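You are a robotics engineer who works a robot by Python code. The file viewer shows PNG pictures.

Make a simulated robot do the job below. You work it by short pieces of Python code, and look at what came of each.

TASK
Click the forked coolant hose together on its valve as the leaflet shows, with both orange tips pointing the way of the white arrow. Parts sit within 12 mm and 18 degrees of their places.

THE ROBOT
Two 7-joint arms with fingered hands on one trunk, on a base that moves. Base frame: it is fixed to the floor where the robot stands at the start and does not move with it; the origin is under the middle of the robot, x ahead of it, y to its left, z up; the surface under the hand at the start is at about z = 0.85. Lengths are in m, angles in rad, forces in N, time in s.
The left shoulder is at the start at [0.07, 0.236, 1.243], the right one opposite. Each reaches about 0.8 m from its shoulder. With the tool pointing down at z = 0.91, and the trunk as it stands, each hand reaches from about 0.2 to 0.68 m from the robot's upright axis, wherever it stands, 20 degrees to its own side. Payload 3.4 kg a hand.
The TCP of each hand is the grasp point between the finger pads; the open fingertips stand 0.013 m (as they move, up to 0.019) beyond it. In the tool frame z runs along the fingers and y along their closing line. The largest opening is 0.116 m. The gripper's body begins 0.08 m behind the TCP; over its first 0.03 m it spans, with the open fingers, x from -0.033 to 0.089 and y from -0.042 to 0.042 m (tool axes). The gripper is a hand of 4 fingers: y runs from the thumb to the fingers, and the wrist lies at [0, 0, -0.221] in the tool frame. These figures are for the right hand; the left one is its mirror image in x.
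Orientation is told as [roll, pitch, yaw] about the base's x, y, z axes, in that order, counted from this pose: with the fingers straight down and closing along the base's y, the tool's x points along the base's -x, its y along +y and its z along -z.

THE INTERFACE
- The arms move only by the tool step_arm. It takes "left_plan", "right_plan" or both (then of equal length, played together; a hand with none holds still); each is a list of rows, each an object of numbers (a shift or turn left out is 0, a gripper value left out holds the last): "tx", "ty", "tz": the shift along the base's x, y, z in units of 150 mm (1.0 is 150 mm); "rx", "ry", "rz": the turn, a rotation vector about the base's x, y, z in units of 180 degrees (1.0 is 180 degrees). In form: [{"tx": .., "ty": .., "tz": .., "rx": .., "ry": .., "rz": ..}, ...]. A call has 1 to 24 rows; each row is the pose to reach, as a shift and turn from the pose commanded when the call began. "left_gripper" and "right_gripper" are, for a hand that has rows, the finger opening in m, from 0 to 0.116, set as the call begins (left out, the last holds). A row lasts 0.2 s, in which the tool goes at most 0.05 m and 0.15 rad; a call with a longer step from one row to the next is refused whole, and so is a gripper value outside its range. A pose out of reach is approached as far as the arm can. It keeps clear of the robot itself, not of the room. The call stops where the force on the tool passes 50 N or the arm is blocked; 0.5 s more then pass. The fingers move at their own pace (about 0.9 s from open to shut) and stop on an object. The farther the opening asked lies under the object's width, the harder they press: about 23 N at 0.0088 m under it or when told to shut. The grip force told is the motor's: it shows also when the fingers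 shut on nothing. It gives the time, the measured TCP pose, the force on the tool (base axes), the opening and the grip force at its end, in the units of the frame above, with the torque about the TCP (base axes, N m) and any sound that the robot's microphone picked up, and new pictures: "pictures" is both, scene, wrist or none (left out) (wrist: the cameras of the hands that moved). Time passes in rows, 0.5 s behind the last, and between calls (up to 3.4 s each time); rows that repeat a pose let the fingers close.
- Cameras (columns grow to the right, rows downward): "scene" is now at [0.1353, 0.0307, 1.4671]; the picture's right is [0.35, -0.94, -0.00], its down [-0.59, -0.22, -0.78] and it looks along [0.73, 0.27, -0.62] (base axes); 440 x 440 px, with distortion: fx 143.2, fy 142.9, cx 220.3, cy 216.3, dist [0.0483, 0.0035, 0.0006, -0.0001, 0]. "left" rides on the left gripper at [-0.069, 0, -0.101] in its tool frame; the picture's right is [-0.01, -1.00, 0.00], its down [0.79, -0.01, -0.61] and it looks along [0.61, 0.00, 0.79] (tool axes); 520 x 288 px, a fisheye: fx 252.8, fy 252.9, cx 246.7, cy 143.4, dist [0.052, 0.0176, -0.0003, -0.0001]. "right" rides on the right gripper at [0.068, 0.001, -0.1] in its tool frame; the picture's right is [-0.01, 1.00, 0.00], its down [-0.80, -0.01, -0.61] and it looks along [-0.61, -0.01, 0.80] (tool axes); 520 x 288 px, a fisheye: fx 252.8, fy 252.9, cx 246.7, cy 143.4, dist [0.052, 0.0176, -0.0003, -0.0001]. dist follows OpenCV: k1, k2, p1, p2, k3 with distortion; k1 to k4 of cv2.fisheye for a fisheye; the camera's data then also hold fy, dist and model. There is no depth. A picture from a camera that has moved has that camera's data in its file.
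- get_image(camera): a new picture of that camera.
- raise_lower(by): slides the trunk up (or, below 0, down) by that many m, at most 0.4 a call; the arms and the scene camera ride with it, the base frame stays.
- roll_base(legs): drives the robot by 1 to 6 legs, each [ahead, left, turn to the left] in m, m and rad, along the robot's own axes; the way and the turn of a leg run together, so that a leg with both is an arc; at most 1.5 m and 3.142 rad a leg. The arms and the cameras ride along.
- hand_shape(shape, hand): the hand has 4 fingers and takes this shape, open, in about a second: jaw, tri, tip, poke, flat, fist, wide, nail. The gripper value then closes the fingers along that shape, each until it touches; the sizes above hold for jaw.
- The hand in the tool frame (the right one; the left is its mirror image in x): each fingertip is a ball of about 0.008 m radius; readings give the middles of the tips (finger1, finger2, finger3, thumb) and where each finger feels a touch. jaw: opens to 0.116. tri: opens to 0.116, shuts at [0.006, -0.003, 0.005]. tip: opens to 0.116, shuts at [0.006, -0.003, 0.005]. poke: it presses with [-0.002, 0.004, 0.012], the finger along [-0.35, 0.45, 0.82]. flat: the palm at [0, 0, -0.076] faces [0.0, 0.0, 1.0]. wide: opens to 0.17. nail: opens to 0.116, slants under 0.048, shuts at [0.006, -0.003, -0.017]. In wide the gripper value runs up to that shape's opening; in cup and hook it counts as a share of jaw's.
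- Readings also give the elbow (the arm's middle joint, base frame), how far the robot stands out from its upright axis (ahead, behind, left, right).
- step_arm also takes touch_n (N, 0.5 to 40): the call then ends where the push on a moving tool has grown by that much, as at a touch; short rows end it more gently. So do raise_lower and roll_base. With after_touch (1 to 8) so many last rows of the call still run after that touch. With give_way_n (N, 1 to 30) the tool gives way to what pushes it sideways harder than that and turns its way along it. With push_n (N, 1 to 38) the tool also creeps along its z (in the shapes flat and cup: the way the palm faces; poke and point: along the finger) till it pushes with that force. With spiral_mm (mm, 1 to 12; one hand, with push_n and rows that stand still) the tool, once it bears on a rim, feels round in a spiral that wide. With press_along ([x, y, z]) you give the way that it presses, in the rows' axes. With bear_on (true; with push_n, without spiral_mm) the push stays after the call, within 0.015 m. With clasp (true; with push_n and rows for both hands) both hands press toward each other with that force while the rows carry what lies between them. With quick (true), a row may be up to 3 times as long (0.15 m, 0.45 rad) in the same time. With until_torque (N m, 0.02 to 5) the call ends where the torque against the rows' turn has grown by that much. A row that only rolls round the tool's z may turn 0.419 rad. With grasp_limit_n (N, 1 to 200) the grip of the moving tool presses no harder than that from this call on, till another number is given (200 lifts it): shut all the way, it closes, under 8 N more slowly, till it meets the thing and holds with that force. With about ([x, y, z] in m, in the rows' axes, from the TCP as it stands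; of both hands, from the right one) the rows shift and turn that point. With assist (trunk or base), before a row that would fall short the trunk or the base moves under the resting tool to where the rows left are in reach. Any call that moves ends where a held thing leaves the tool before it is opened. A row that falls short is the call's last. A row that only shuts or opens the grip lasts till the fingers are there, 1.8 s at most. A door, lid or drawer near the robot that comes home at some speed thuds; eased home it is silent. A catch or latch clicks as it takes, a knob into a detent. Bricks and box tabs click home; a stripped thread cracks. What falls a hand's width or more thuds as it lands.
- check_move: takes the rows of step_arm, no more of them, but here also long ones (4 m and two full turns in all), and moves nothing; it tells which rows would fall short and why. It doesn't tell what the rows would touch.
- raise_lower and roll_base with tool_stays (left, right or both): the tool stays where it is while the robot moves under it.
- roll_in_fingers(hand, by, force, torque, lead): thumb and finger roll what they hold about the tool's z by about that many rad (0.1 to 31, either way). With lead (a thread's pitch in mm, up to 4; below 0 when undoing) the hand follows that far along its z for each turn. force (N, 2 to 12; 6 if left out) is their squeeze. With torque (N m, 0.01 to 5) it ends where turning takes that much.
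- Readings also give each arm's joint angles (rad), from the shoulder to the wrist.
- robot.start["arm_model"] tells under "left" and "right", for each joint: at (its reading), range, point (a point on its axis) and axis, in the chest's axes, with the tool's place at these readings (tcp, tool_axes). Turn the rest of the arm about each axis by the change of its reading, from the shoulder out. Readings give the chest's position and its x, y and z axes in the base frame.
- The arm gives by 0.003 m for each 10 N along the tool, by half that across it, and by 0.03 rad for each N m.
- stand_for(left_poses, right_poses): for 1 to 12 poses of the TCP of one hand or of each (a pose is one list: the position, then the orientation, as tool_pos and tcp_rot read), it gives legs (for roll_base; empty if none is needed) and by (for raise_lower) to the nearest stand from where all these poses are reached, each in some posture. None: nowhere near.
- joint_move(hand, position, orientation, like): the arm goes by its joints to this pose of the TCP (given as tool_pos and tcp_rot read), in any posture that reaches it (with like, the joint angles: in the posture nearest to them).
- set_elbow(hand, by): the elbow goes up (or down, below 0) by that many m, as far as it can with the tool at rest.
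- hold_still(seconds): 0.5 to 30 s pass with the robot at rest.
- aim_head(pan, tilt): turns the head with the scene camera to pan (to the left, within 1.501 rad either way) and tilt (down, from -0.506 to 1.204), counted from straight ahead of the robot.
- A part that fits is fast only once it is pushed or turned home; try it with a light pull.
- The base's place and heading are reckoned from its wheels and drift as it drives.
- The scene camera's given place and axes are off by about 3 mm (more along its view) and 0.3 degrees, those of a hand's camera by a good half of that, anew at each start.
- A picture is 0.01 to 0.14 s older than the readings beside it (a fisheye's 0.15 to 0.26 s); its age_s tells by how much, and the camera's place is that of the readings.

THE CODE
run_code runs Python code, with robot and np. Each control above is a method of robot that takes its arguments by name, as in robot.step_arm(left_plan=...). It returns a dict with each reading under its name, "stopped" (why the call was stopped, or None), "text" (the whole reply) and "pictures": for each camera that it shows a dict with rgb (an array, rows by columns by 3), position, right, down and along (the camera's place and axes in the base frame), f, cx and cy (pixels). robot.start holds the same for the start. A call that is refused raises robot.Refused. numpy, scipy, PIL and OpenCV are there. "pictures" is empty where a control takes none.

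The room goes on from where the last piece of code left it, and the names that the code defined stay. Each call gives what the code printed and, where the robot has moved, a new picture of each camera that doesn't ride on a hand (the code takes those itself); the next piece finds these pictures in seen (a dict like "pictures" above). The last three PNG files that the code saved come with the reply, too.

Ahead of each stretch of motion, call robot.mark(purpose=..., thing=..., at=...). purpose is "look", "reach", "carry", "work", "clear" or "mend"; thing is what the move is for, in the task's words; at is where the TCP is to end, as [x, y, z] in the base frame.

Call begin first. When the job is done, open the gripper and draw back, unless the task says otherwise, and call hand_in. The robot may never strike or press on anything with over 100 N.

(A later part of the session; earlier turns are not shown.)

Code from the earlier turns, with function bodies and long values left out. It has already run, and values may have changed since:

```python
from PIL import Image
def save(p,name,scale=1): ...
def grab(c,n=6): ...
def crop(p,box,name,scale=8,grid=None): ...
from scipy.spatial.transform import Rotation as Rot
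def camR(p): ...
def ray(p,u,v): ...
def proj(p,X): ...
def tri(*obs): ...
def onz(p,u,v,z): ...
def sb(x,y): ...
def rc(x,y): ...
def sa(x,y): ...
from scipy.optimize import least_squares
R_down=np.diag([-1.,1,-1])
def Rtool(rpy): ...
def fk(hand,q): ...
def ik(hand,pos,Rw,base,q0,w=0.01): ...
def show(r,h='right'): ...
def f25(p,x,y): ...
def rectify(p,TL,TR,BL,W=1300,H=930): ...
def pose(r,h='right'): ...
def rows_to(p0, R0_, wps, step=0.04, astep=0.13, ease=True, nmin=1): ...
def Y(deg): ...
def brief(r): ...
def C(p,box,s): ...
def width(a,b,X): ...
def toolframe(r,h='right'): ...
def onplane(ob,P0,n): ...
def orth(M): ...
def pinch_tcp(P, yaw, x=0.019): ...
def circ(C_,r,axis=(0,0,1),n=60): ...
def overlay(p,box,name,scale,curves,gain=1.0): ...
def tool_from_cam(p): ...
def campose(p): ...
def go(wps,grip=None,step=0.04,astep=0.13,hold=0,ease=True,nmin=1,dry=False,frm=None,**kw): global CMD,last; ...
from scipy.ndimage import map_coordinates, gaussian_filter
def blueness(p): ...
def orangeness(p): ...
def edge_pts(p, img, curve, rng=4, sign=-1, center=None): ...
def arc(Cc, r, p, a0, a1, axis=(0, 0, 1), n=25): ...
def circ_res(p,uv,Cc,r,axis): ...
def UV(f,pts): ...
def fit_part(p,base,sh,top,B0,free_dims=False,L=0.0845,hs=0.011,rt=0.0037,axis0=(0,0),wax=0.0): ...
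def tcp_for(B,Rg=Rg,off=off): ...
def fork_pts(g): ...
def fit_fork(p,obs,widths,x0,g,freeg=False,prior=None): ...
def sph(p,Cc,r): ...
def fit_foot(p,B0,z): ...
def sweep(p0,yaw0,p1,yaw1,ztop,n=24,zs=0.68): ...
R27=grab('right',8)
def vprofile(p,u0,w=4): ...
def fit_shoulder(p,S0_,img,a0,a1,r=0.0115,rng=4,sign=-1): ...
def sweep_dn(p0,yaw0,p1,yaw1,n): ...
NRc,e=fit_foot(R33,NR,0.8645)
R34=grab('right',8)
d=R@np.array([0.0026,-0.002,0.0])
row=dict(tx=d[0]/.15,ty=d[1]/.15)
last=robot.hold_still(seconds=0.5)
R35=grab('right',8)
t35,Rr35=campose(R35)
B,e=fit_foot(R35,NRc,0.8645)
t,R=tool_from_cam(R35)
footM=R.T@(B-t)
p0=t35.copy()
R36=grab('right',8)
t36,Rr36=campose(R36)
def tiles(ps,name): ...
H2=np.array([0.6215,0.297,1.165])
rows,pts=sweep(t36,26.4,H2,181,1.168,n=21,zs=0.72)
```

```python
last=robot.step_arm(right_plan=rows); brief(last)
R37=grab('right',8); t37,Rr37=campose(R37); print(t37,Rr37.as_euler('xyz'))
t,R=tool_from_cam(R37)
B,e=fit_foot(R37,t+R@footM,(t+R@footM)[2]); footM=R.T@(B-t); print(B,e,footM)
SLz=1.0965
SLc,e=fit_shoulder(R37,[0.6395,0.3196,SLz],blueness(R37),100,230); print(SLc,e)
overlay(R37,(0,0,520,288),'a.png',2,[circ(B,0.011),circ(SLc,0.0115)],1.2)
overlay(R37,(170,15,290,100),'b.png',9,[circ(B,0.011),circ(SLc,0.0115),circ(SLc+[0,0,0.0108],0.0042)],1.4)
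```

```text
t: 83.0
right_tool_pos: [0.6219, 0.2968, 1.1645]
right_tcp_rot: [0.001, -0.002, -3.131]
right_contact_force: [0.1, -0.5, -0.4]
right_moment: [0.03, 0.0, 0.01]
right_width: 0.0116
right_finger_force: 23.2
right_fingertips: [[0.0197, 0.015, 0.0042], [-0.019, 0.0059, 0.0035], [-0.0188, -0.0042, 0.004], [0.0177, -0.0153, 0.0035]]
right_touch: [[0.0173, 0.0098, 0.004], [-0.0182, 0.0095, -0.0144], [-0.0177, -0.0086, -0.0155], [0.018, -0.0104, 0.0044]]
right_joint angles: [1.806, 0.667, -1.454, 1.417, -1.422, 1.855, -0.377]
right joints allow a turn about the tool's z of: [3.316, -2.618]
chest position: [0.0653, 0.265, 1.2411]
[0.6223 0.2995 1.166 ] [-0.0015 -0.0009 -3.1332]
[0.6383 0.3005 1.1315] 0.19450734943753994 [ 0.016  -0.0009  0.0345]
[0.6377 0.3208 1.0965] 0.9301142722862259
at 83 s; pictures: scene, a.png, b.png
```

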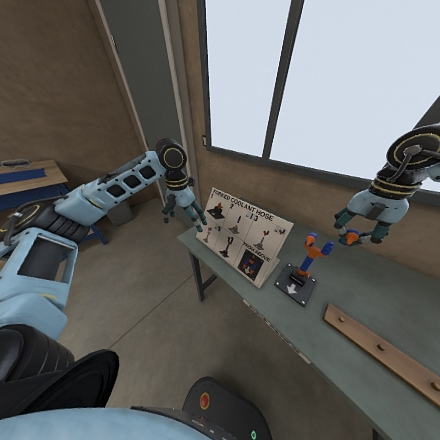

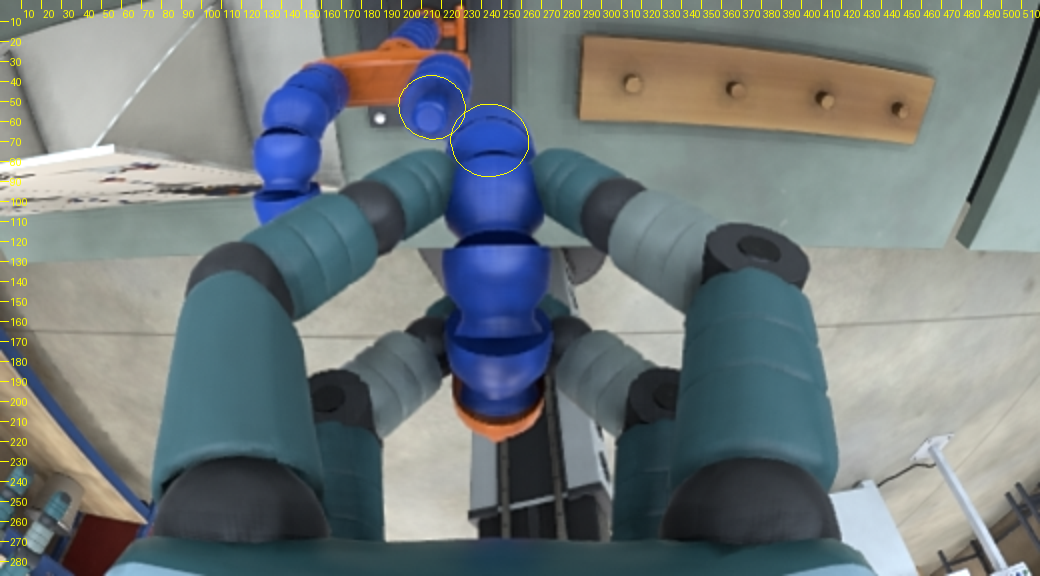

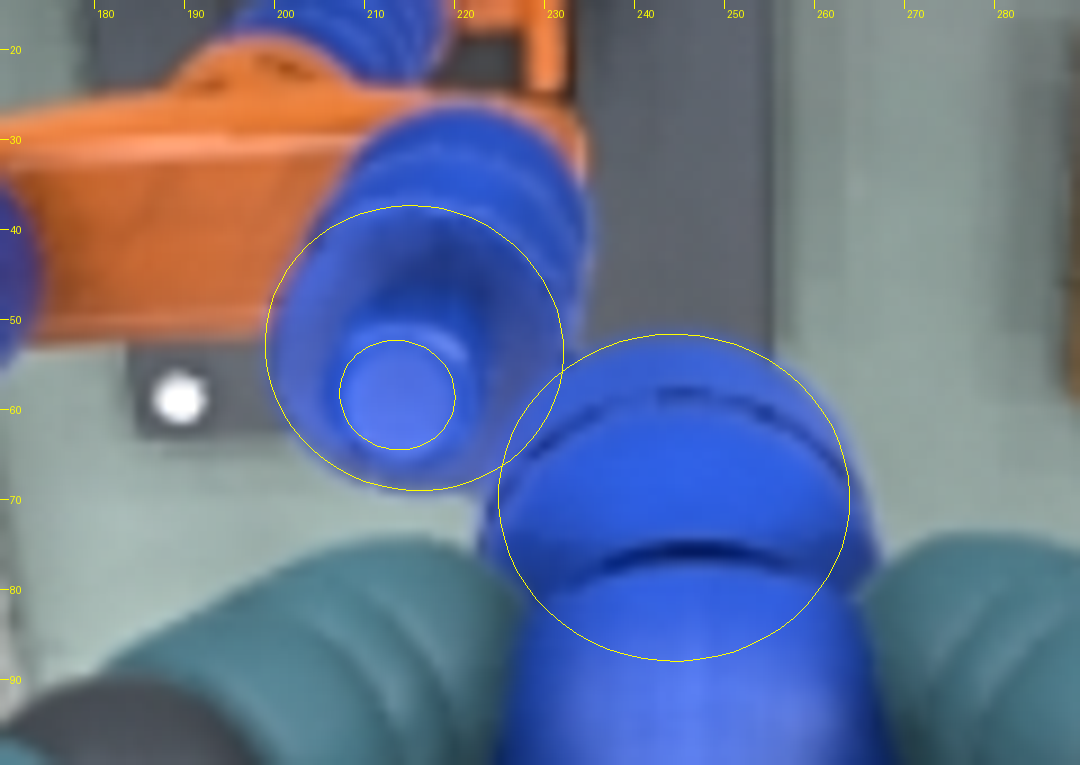

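```python
def feats(p,u0,u1,guess):
    a=np.asarray(p['rgb'],float); out=[]
    for g_,kind in guess:
        u=u0+(u1-u0)*(g_-45)/170; vs=np.arange(g_-3.5,g_+3.51,0.05)
        prof=lambda ch:np.mean([map_coordinates(ch,[vs,np.full_like(vs,u+du)],order=3) for du in (-2,-1,0,1,2)],0)
        b=prof(a[...,2]); o=prof(a[...,0])
        if kind=='min': k=np.argmin(b)
        elif kind=='up': k=np.argmax(np.gradient(gaussian_filter(b,6)))
        elif kind=='bl': k=np.argmax(np.gradient(gaussian_filter(b-o,6)))
        elif kind=='or': k=np.argmax(np.gradient(gaussian_filter(o,6)))
        out.append((u,vs[k]))
    return np.array(out)
kinds=['bl','min','min','up','up','or']
f34=feats(R34,241.5,242.5,list(zip([43,50.3,68.7,117.2,172.6,206.3],kinds))); print(f34[:,1])
f35=feats(R35,245.5,248,list(zip([48,55.7,74.5,122.7,177.5,210.5],kinds))); print(f35[:,1])
f37=feats(R37,244.5,249,list(zip([51.6,58.2,75.8,122,178.5,213],kinds))); print(f37[:,1])
f27=feats(R27,245.5,245.5,list(zip([42.8,49.3,66.3,114.5,173,209],kinds))); print(f27[:,1])
hs=[0,0.012,0.029,0.052,0.065,0.064]
def totool(p,uv,z):
    t,R=tool_from_cam(p); o,d=ray(p,*uv); o=R.T@(o-t); d=R.T@d; return o+d*(z-o[2])/d[2]
F0=np.array([0.0212,0.033]); Pm=np.array([totool(R34,uv,F0[1]-h)[[0,2]] for uv,h in zip(f34,hs)])-F0; print(Pm)
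def fit_inhand(p,f):
    t,R=tool_from_cam(p)
    def res(x):
        c,s=np.cos(x[2]),np.sin(x[2]); Q=Pm@np.array([[c,s],[-s,c]])+x[:2]
        X=t+(R@np.stack([Q[:,0],np.zeros(len(Q)),Q[:,1]])).T
        return proj(p,X)[:,1]-f[:,1]
    s=least_squares(res,[0.018,0.034,0],x_scale=[.001,.001,.02]); return s.x[:2],np.degrees(s.x[2]),s.fun.round(2)
for n,p_,f in [('35',R35,f35),('37',R37,f37),('27',R27,f27)]: print(n,fit_inhand(p_,f))
tiles([R34,R35,R37],'a.png')
```

```text
[ 43.45  50.3   68.85 117.25 173.25 206.4 ]
[ 48.1   52.2   74.55 123.2  178.   210.8 ]
[ 51.9   58.2   75.8  122.1  177.95 212.3 ]
[ 43.35  49.3   66.4  114.3  173.25 209.55]
[[ 0.0109  0.    ]
 [ 0.0106 -0.012 ]
 [ 0.0071 -0.029 ]
 [-0.0036 -0.052 ]
 [-0.0204 -0.065 ]
 [-0.0417 -0.064 ]]
35 (array([0.0195, 0.0321]), np.float64(-0.27783145900767775), array([-1.1 ,  2.1 , -0.97, -0.3 ,  0.57, -0.3 ]))
37 (array([0.0163, 0.0329]), np.float64(3.0448163487744413), array([ 0.04,  0.01, -0.13,  0.14, -0.09,  0.03]))
27 (array([0.0219, 0.0302]), np.float64(2.538148042837167), array([-0.04, -0.08,  0.12,  0.06, -0.16,  0.1 ]))
at 83 s; pictures: a.png
```

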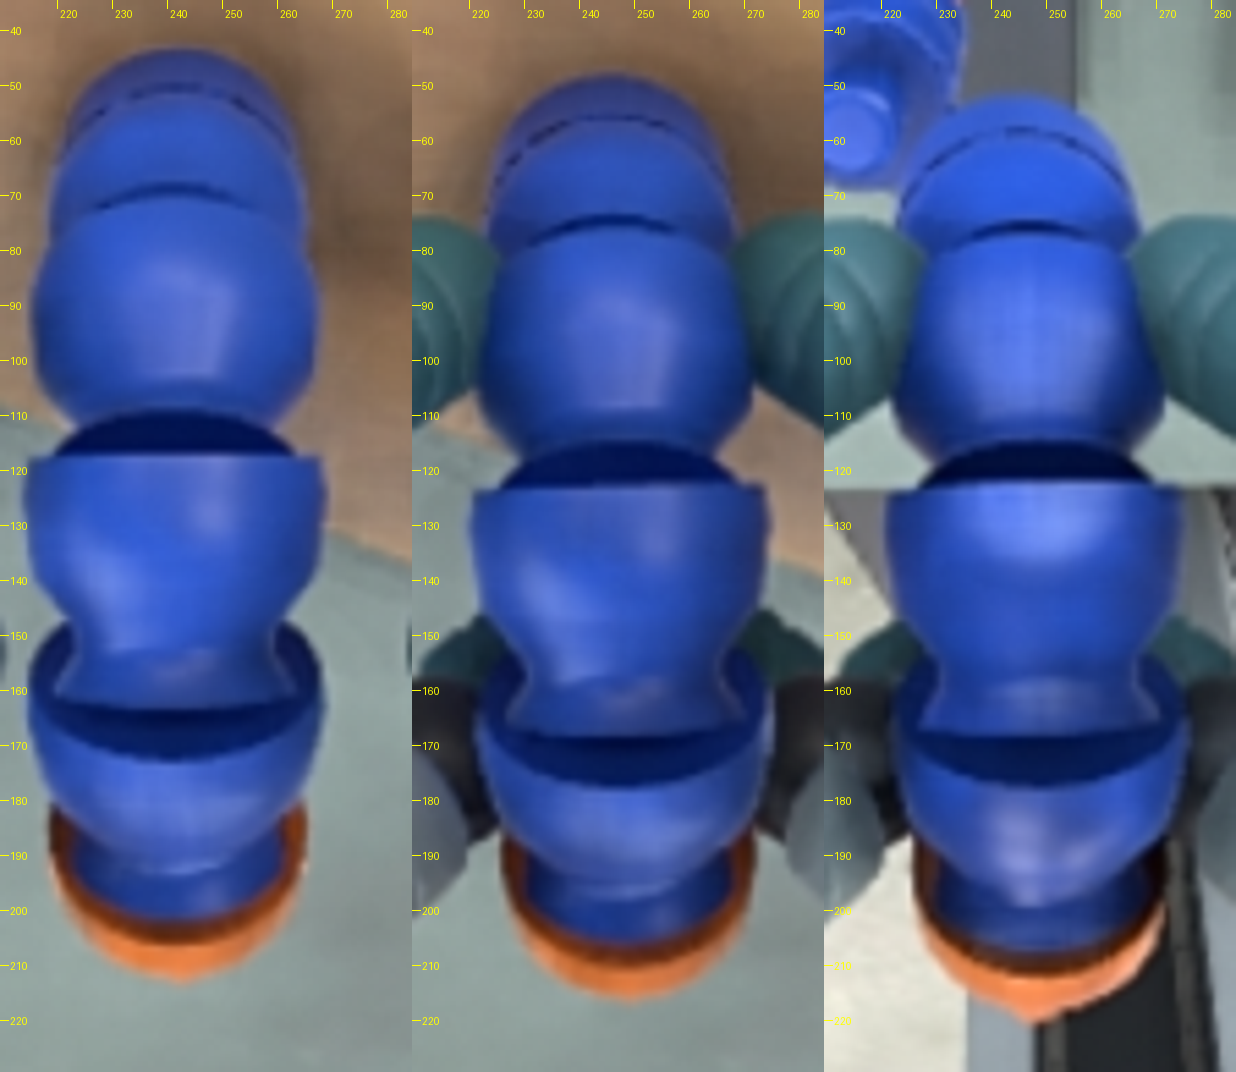

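```python
footM=np.array([0.0163,-0.0009,0.0333])
SL=np.array([0.6377,0.3206,1.0965])
Rg=Rot.from_rotvec([0,-0.02,0])*Y(180.5)
G=SL+[0,0,0.017]-(Rg.as_matrix()@R_down)@footM; print(G)
go([(G+[0,-0.004,0.008],Rg),(G,Rg)],step=0.012,frm=(t37,Rr37))
R38=grab('right',8); t38,Rr38=campose(R38); print(t38,Rr38.as_euler('xyz'))
t,R=tool_from_cam(R38); print('foot',t+R@footM)
overlay(R38,(0,0,520,288),'a.png',2,[circ(t+R@footM,0.011),circ(SL,0.0115)],1.2)
overlay(R38,(160,15,290,100),'b.png',9,[circ(t+R@footM,0.011),circ(SL,0.0115)],1.4)
```

```text
[0.6207 0.3196 1.1465]
t: 84.1
right_tool_pos: [0.6197, 0.3162, 1.1455]
right_tcp_rot: [0.01, 0.017, -3.131]
right_contact_force: [0.5, -0.1, -0.7]
right_moment: [-0.02, 0.01, 0.0]
right_width: 0.0116
right_finger_force: 22.9
right_fingertips: [[0.0197, 0.015, 0.0042], [-0.019, 0.0059, 0.0035], [-0.0188, -0.0042, 0.004], [0.0177, -0.0153, 0.0035]]
right_touch: [[0.0166, 0.01, 0.0037], [-0.0177, 0.0104, -0.0153], [-0.0179, -0.0095, -0.0145], [0.0166, -0.0109, 0.0038]]
right_joint angles: [1.777, 0.621, -1.473, 1.417, -1.456, 1.812, -0.346]
right joints allow a turn about the tool's z of: [3.316, -2.618]
chest position: [0.0654, 0.2652, 1.2411]
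[0.6223 0.3173 1.1458] [ 0.0085  0.0145 -3.1333]
foot [0.6391 0.318  1.1128]
at 84 s; pictures: scene, a.png, b.png
```

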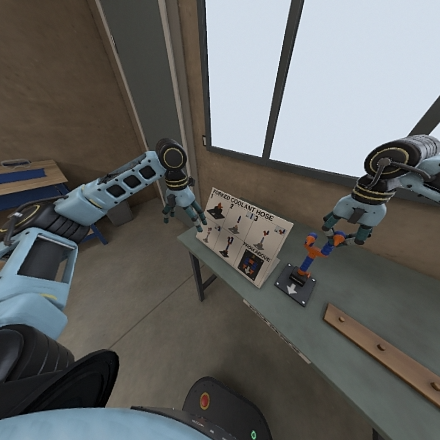

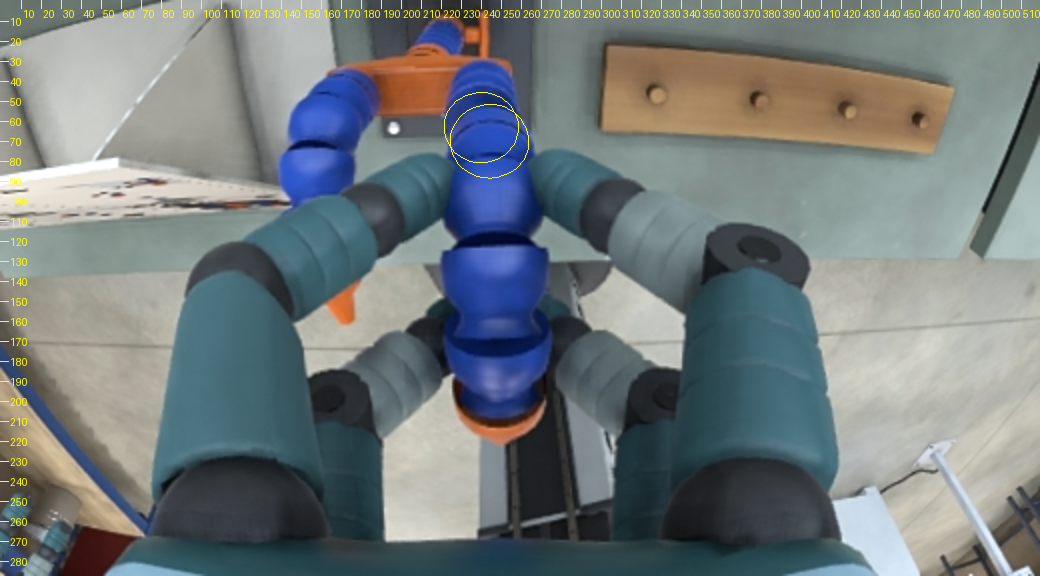

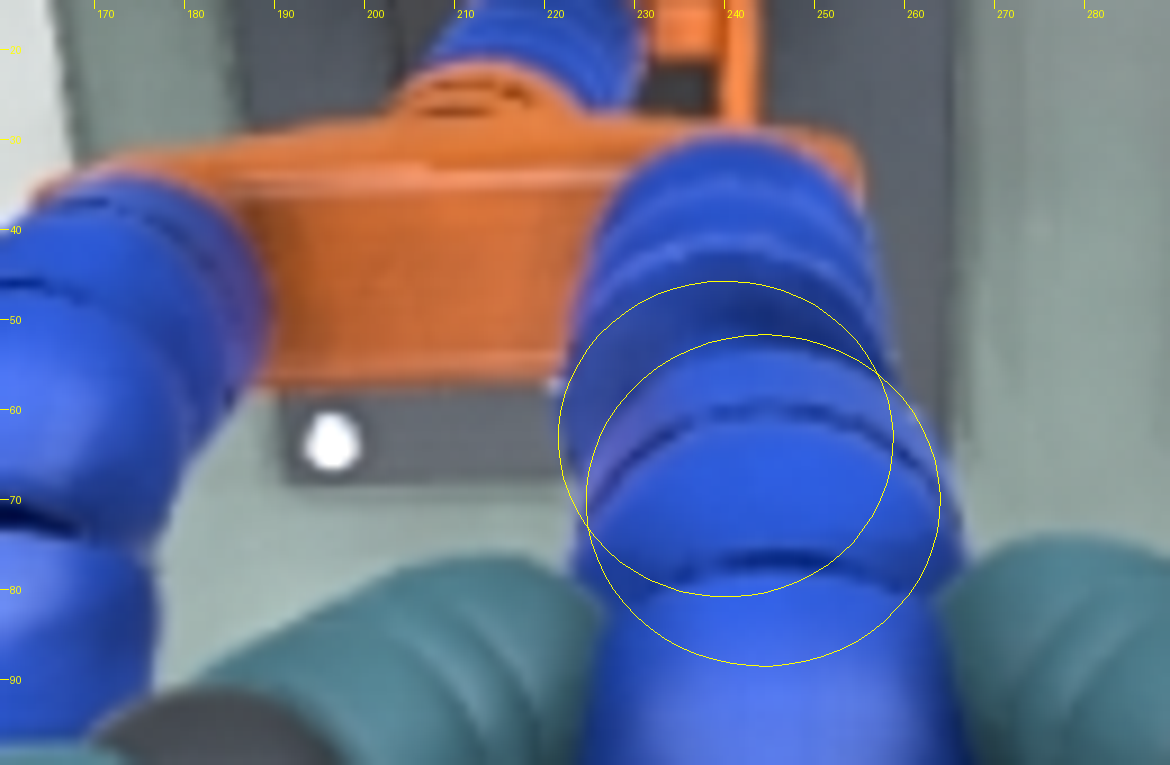

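```python
a,e=fit_shoulder(R37,[0.6377,0.3206,1.064],blueness(R37),-60,60,r=0.011); print(a,e)
b,e=fit_shoulder(R38,[0.639,0.3206,1.064],blueness(R38),-60,60,r=0.011); print(b,e)
f38=feats(R38,244.5,249,list(zip([53.2,59.6,76.7,122.5,178.5,213.5],kinds))); ih=fit_inhand(R38,f38); print(f38[:,1],ih)
t,R=tool_from_cam(R38)
footM=np.array([ih[0][0],-0.0009,ih[0][1]+0.0003]) if np.abs(ih[2]).max()<0.6 else np.array([0.0156,-0.0009,0.0333])
c=SL+(b-a)-(t+R@footM); c[2]=0; print('corr',c,footM)
assert np.linalg.norm(c)<0.0045
go([(t38+c+[0,0,-0.0015],Rr38),(t38+c+[0,0,-0.019],Rr38)],step=0.003,frm=(t38,Rr38),ease=False,touch_n=3)
R39=grab('right',8); t39,Rr39=campose(R39); t,R=tool_from_cam(R39); print(t39,Rr39.as_euler('xyz'),'foot',t+R@footM)
b2,e=fit_shoulder(R39,b,blueness(R39),-60,60,r=0.011); print(b2,e,'stud',SL+b2-a)
overlay(R39,(0,0,520,288),'a.png',2,[circ(t+R@footM,0.011),circ(SL+b2-a,0.0115)],1.2)
overlay(R39,(160,15,290,100),'b.png',9,[circ(t+R@footM,0.011),circ(SL+b2-a,0.0115)],1.4)
```

```text
[0.6393 0.3199 1.064 ] 0.2465856642737343
[0.6418 0.3206 1.064 ] 0.18468891495561035
[ 53.15  60.    76.7  122.95 178.25 213.35] (array([0.0154, 0.033 ]), np.float64(3.7066575404539908), array([ 0.34, -0.4 ,  0.08, -0.07,  0.16, -0.11]))
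corr [0.0021 0.0033 0.    ] [ 0.0154 -0.0009  0.0333]
t: 85.5
right_tool_pos: [0.6228, 0.3178, 1.1407]
right_tcp_rot: [0.012, 0.019, -3.133]
right_contact_force: [1.6, -2.9, -0.7]
right_moment: [-0.05, -0.03, -0.05]
right_width: 0.0116
right_finger_force: 23.1
right_fingertips: [[0.0191, 0.0146, 0.0036], [-0.019, 0.0059, 0.0035], [-0.0188, -0.0042, 0.004], [0.0175, -0.0152, 0.004]]
right_touch: [[0.0176, 0.0098, 0.0036], [-0.0174, 0.0101, -0.0144], [-0.0185, -0.0092, -0.0146], [0.0169, -0.0107, 0.0039]]
right_joint angles: [1.77, 0.609, -1.477, 1.401, -1.464, 1.803, -0.347]
right joints allow a turn about the tool's z of: [3.316, -2.618]
chest position: [0.0663, 0.265, 1.2408]
stopped in row 5 (right hand): the force on the tool changed by as much as was asked; the commanded pose now lies on the row's line, as far along as the tool got
[0.6239 0.3197 1.142 ] [ 0.0105  0.0175 -3.1326] foot [0.6398 0.3204 1.109 ]
[0.6398 0.3194 1.064 ] 0.25432071750751617 stud [0.6382 0.3201 1.0965]
at 86 s; pictures: scene, a.png, b.png
```

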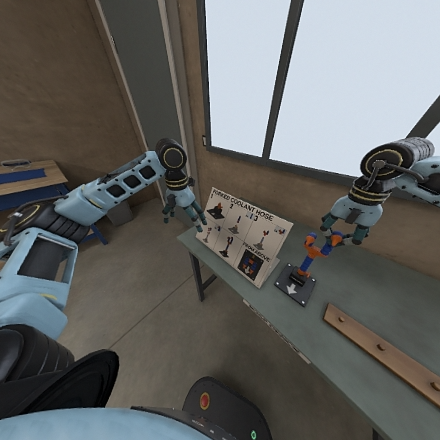

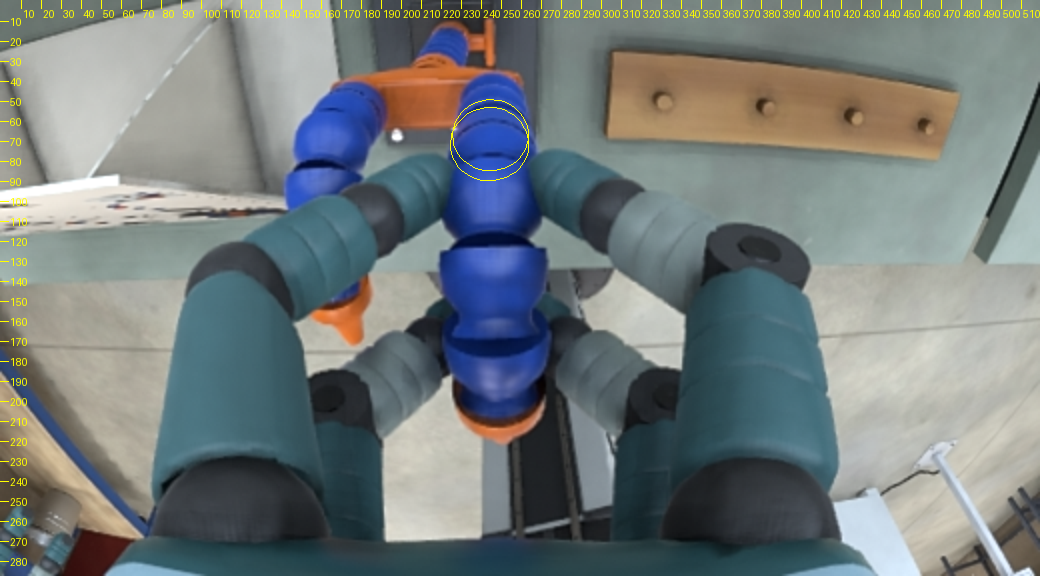

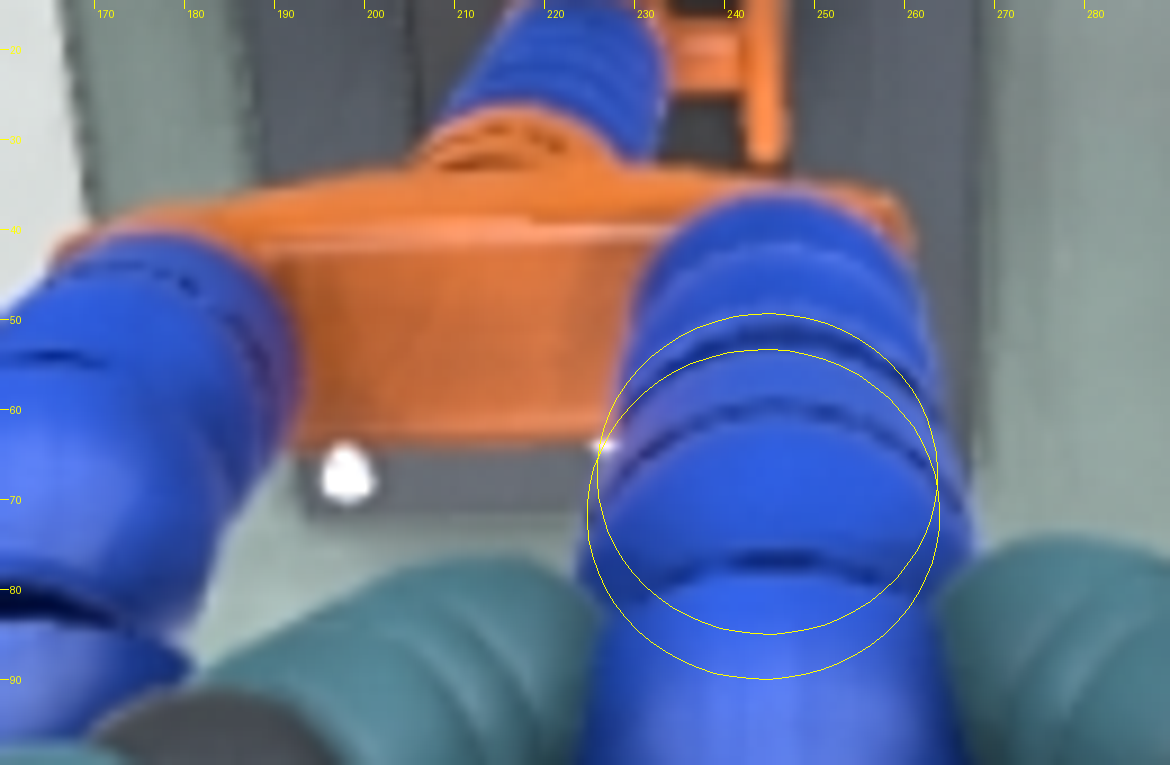

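```python
robot.mark(purpose='work',thing='second nozzle piece, press onto the long fork arm',at=[0.623,0.318,1.129])
row=dict(tx=0.0001/0.15,ty=-0.0007/0.15)
last=robot.step_arm(right_plan=[row]*7,push_n=14,press_along=[0,0,-1]); brief(last)
R40=grab('right',6); t40,Rr40=campose(R40); t,R=tool_from_cam(R40); print(t40,Rr40.as_euler('xyz'),'foot',t+R@footM)
overlay(R40,(0,0,520,288),'a.png',2,[circ(t+R@footM,0.011)],1.2)
overlay(R40,(160,15,290,100),'b.png',9,[circ(t+R@footM,0.011)],1.3)
```

```text
t: 87.2
right_tool_pos: [0.6221, 0.319, 1.1328]
right_tcp_rot: [0.006, 0.026, -3.132]
right_contact_force: [1.1, -3.2, 9.8]
right_mean force: [1.08, -1.98, 6.61]
right_moment: [-0.03, -0.22, -0.09]
right_width: 0.0113
right_finger_force: 23.1
right_fingertips: [[0.0191, 0.0146, 0.0036], [-0.019, 0.0059, 0.0035], [-0.0188, -0.0042, 0.004], [0.0184, -0.0147, 0.0042]]
right_touch: [[0.0172, 0.0095, 0.0036], [-0.0176, 0.01, -0.0154], [-0.0179, -0.0093, -0.0146], [0.0177, -0.011, 0.0041]]
right_joint angles: [1.752, 0.618, -1.482, 1.419, -1.478, 1.782, -0.344]
right joints allow a turn about the tool's z of: [3.316, -2.618]
chest position: [0.0646, 0.2639, 1.2415]
heard: snap
[0.6242 0.3188 1.1327] [ 0.0058  0.0244 -3.1331] foot [0.6403 0.3196 1.0998]
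at 87 s; pictures: scene, a.png, b.png
```

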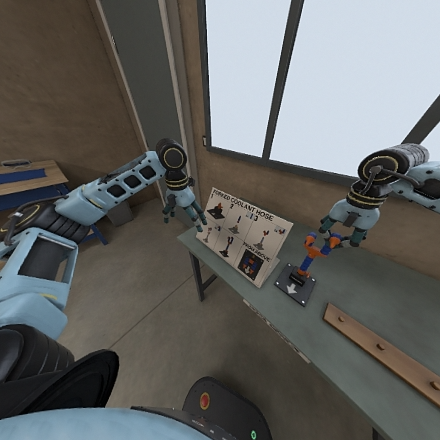

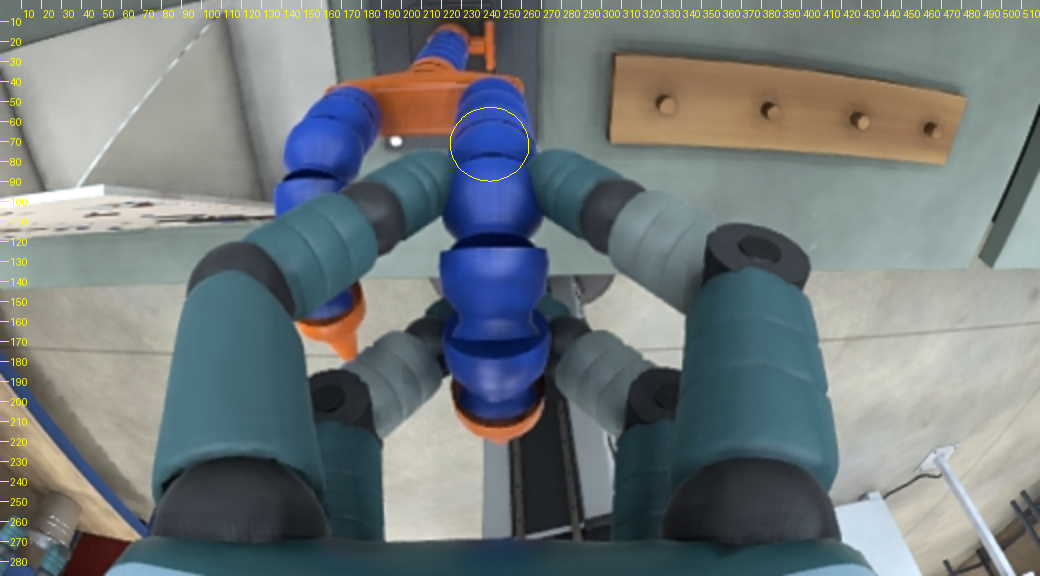

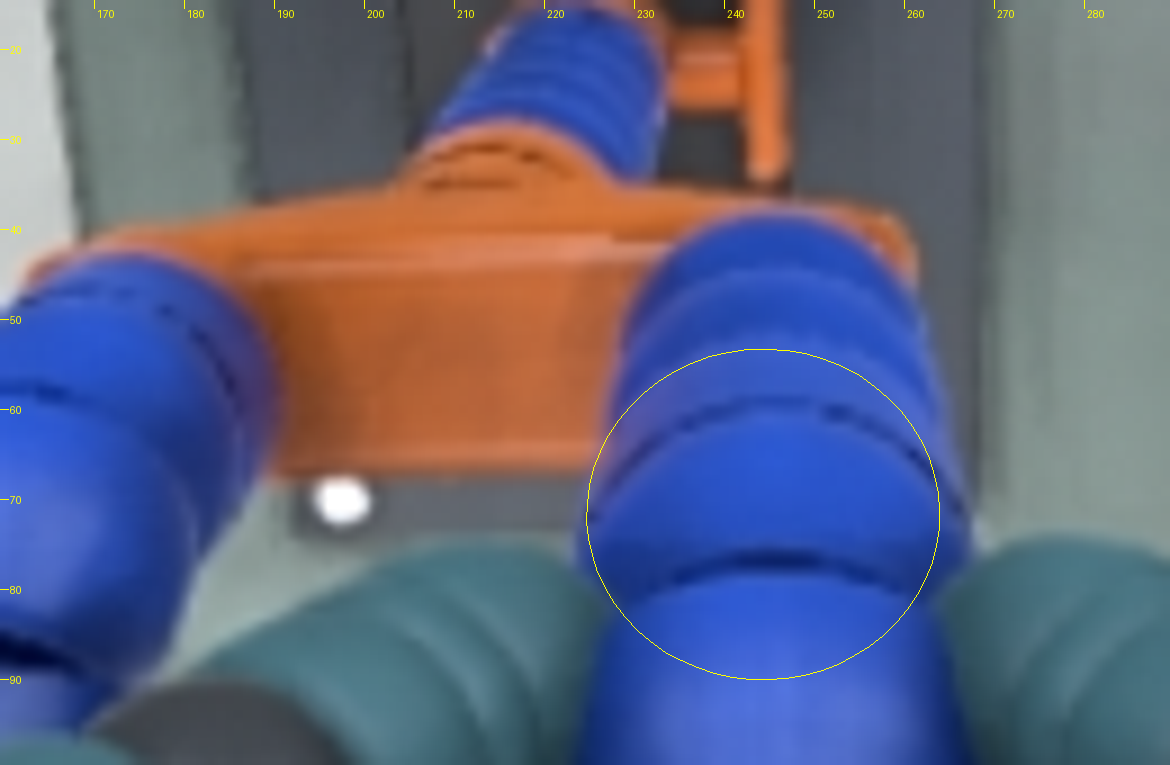

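```python
row=dict(ty=-0.0005/0.15)
last=robot.step_arm(right_plan=[row]*5,push_n=15,press_along=[0,0,-1]); brief(last)
R41=grab('right',6); t41,Rr41=campose(R41); t,R=tool_from_cam(R41); print(t41,Rr41.as_euler('xyz'),'foot',t+R@footM)
overlay(R41,(160,15,290,100),'b.png',9,[circ(t+R@footM,0.011)],1.3)
```

```text
t: 88.5
right_tool_pos: [0.6224, 0.3182, 1.1323]
right_tcp_rot: [0.004, 0.027, -3.134]
right_contact_force: [1.1, -2.5, 14.1]
right_mean force: [0.33, -2.26, 13.77]
right_moment: [-0.02, -0.26, -0.01]
right_width: 0.0114
right_finger_force: 22.6
right_fingertips: [[0.0191, 0.0146, 0.0036], [-0.019, 0.0059, 0.0035], [-0.0188, -0.0042, 0.004], [0.0184, -0.0147, 0.0042]]
right_touch: [[0.0174, 0.0102, 0.0053], [-0.0177, 0.0097, -0.015], [-0.0181, -0.0092, -0.0156], [0.0174, -0.0109, 0.0038]]
right_joint angles: [1.751, 0.623, -1.482, 1.422, -1.482, 1.777, -0.346]
right joints allow a turn about the tool's z of: [3.316, -2.618]
chest position: [0.0627, 0.2647, 1.2403]
[0.6233 0.3195 1.1319] [ 0.0029  0.0269 -3.1343] foot [0.6396 0.3204 1.099 ]
at 88 s; pictures: scene, b.png
```

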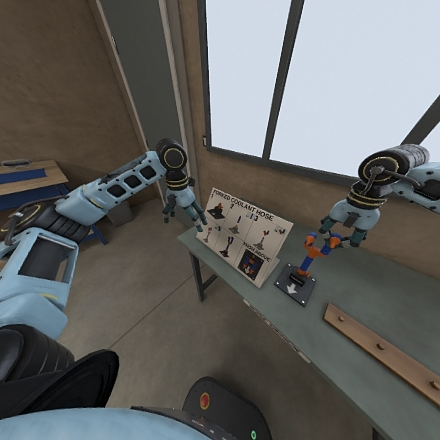

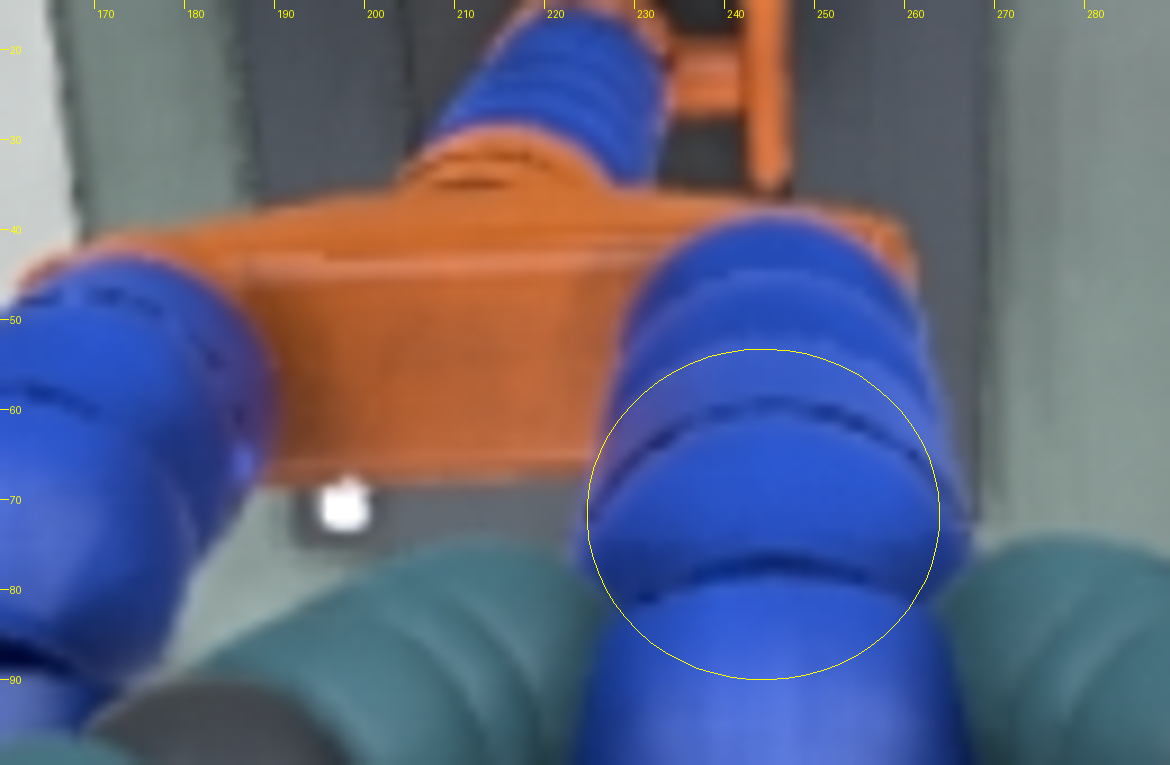

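```python
robot.mark(purpose='work',thing='second nozzle piece, light pull test',at=[0.6225,0.3185,1.134])
last=robot.step_arm(right_plan=[dict(tz=z/0.15) for z in (0.003,0.006,0.0085,0.0107)]); brief(last)
R42=grab('right',4); t42,Rr42=campose(R42); t,R=tool_from_cam(R42); print(t42,Rr42.as_euler('xyz'),'foot',t+R@footM)
overlay(R42,(160,15,290,100),'b.png',7,[circ(t+R@footM,0.011)],1.3)
```

```text
t: 89.7
right_tool_pos: [0.6244, 0.3186, 1.1335]
right_tcp_rot: [0.008, 0.017, -3.132]
right_contact_force: [0.4, -0.4, -5.4]
right_moment: [0.02, 0.04, -0.02]
right_width: 0.0106
right_finger_force: 23.3
right_fingertips: [[0.0192, 0.0147, 0.0035], [-0.019, 0.0059, 0.0035], [-0.0188, -0.0042, 0.004], [0.0184, -0.0147, 0.0042]]
right_touch: [[0.0169, 0.0103, 0.0041], [-0.0182, 0.0105, -0.0141], [-0.0186, -0.0087, -0.0148], [0.0185, -0.01, 0.0035]]
right_joint angles: [1.756, 0.621, -1.478, 1.417, -1.47, 1.791, -0.347]
right joints allow a turn about the tool's z of: [3.316, -2.618]
chest position: [0.0669, 0.2648, 1.2406]
[0.6254 0.3194 1.1339] [ 0.0076  0.0143 -3.1313] foot [0.6412 0.3203 1.1009]
at 90 s; pictures: scene, b.png
```

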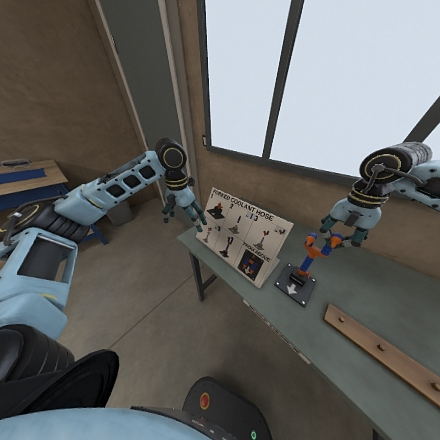

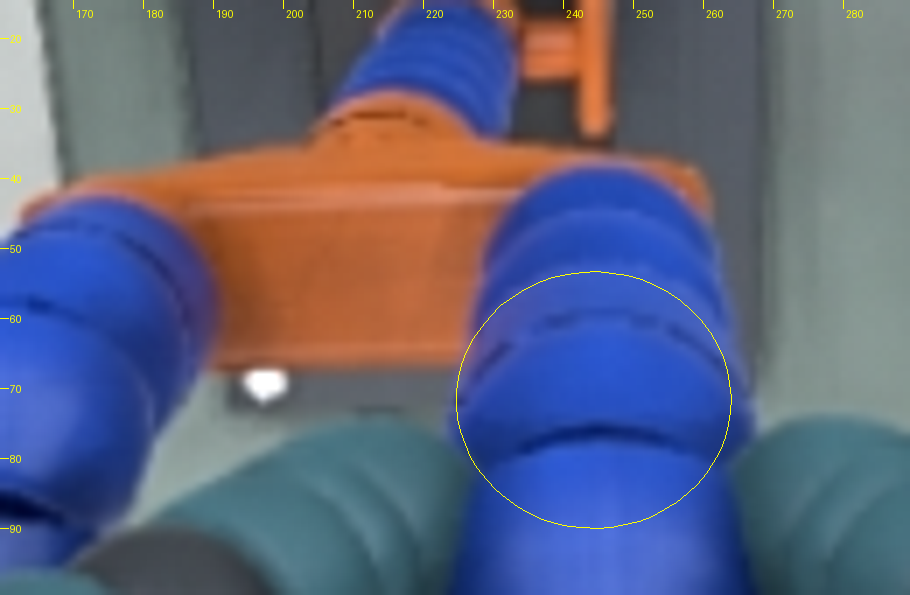

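```python
robot.mark(purpose='clear',thing='second nozzle piece',at=[0.624,0.318,1.197])
p0=np.array([0.625,0.319,1.1365])
rows=[dict(tz=-0.0025/0.15)]*4+rows_to(p0,Rr42,[(p0+[0,-0.0005,0.061],Rr42)],step=0.02)
print(robot.check_move(right_plan=rows)['text'])
last=robot.step_arm(right_plan=rows,right_gripper=0.033); brief(last)
R43=grab('right',8); t43,Rr43=campose(R43); print(t43,Rr43.as_euler('xyz'))
crop(R43,(0,0,520,288),'a.png',2.6,20)
```

```text
every row is in reach
right fingertips at the last pose, as now bent (base frame): [[0.642, 0.304, 1.194], [0.604, 0.313, 1.193], [0.604, 0.323, 1.193], [0.641, 0.334, 1.193]]
t: 92.1
right_tool_pos: [0.6215, 0.3186, 1.1956]
right_tcp_rot: [0.006, 0.018, -3.132]
right_contact_force: [0.3, -0.5, -0.3]
right_moment: [0.0, 0.03, 0.01]
right_width: 0.0337
right_finger_force: 0.0
right_fingertips: [[0.0197, 0.025, 0.0041], [-0.019, 0.024, 0.0047], [-0.0187, -0.0238, 0.0045], [0.0189, -0.0248, 0.0037]]
right_joint angles: [1.925, 0.567, -1.543, 1.304, -1.354, 1.855, -0.391]
right joints allow a turn about the tool's z of: [3.491, -2.618]
chest position: [0.0648, 0.2642, 1.2413]
[0.6228 0.3193 1.1948] [ 0.0066  0.0154 -3.1306]
at 92 s; pictures: scene, a.png
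```

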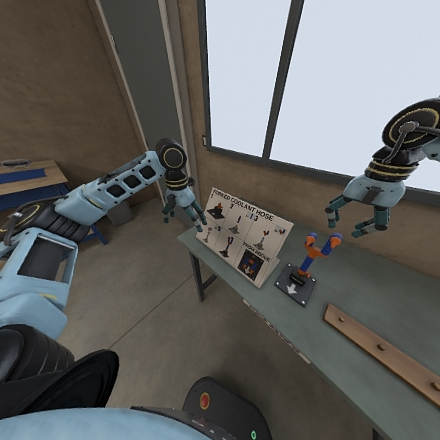

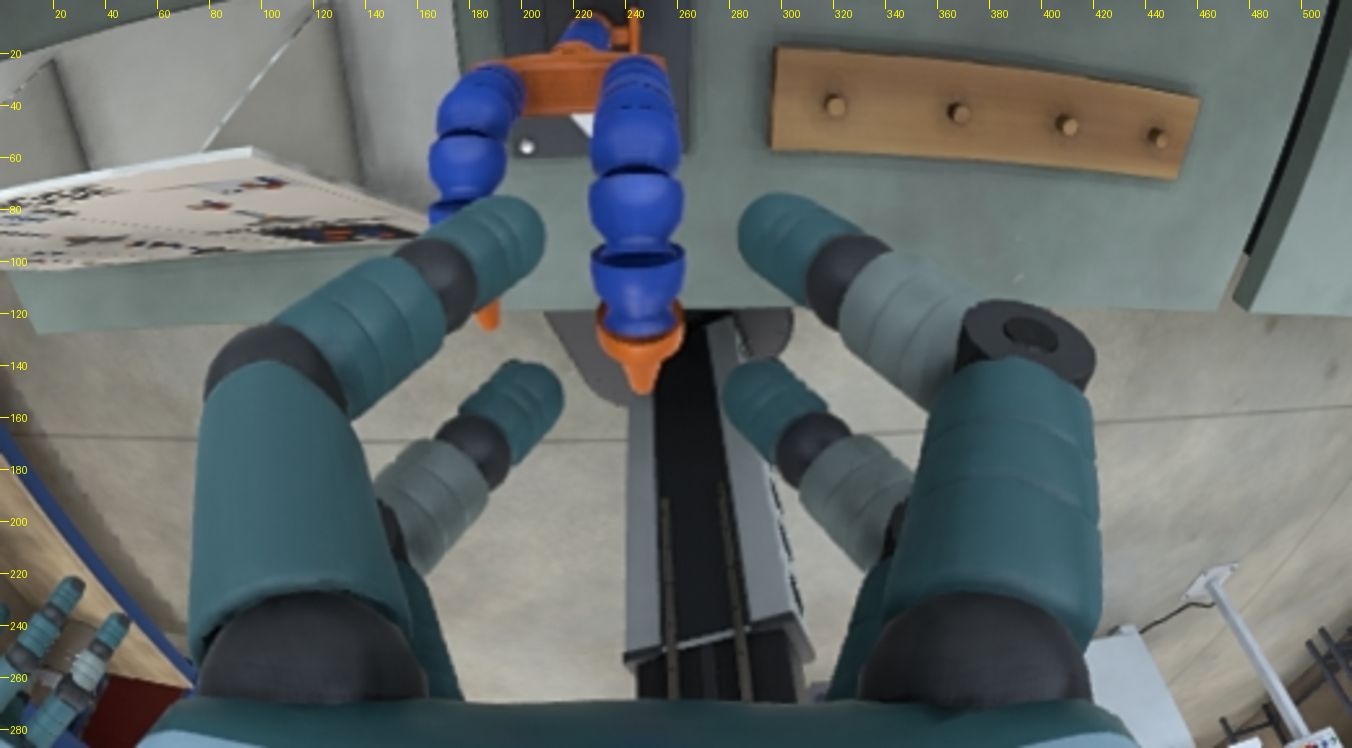

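```python
robot.mark(purpose='clear',thing='finished hose',at=[0.61,0.15,1.17])
wps=[((0.617,0.25,1.195),Y(145)),((0.61,0.15,1.17),Y(95))]
ck=go(wps,frm=(t43,Rr43),astep=0.14,dry=True); print(ck['text'])
if 'every row is in reach' in ck['text']:
    go(wps,frm=(t43,Rr43),astep=0.14,grip=0.116)
R44=grab('right',10); S7=grab('scene',10)
crop(R44,(0,0,520,288),'a.png',2.6,20)
crop(dict(S7,rgb=S7['rgb']*1.5),(270,215,360,315),'b.png',10,10)
crop(dict(R44,rgb=R44['rgb']*1.3),(160,90,340,288),'c.png',5.5,10)
```

```text
12
every row is in reach
right fingertips at the last pose, as now bent (base frame): [[0.587, 0.128, 1.168], [0.584, 0.166, 1.167], [0.632, 0.171, 1.167], [0.636, 0.133, 1.168]]
t: 95.1
right_tool_pos: [0.6091, 0.1492, 1.1708]
right_tcp_rot: [0.001, 0.003, 1.661]
right_contact_force: [0.4, 0.4, 0.5]
right_moment: [0.01, 0.0, 0.01]
right_width: 0.1152
right_finger_force: 0.0
right_fingertips: [[0.0191, 0.0663, 0.0051], [-0.0186, 0.0657, 0.0053], [-0.0193, -0.0666, 0.0052], [0.0192, -0.065, 0.0051]]
right_joint angles: [1.988, 1.136, -1.613, 1.724, -1.342, 1.878, 0.949]
right joints allow a turn about the tool's z of: [2.094, -3.84]
chest position: [0.0658, 0.2646, 1.2422]
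at 95 s; pictures: scene, a.png, b.png, c.png
```

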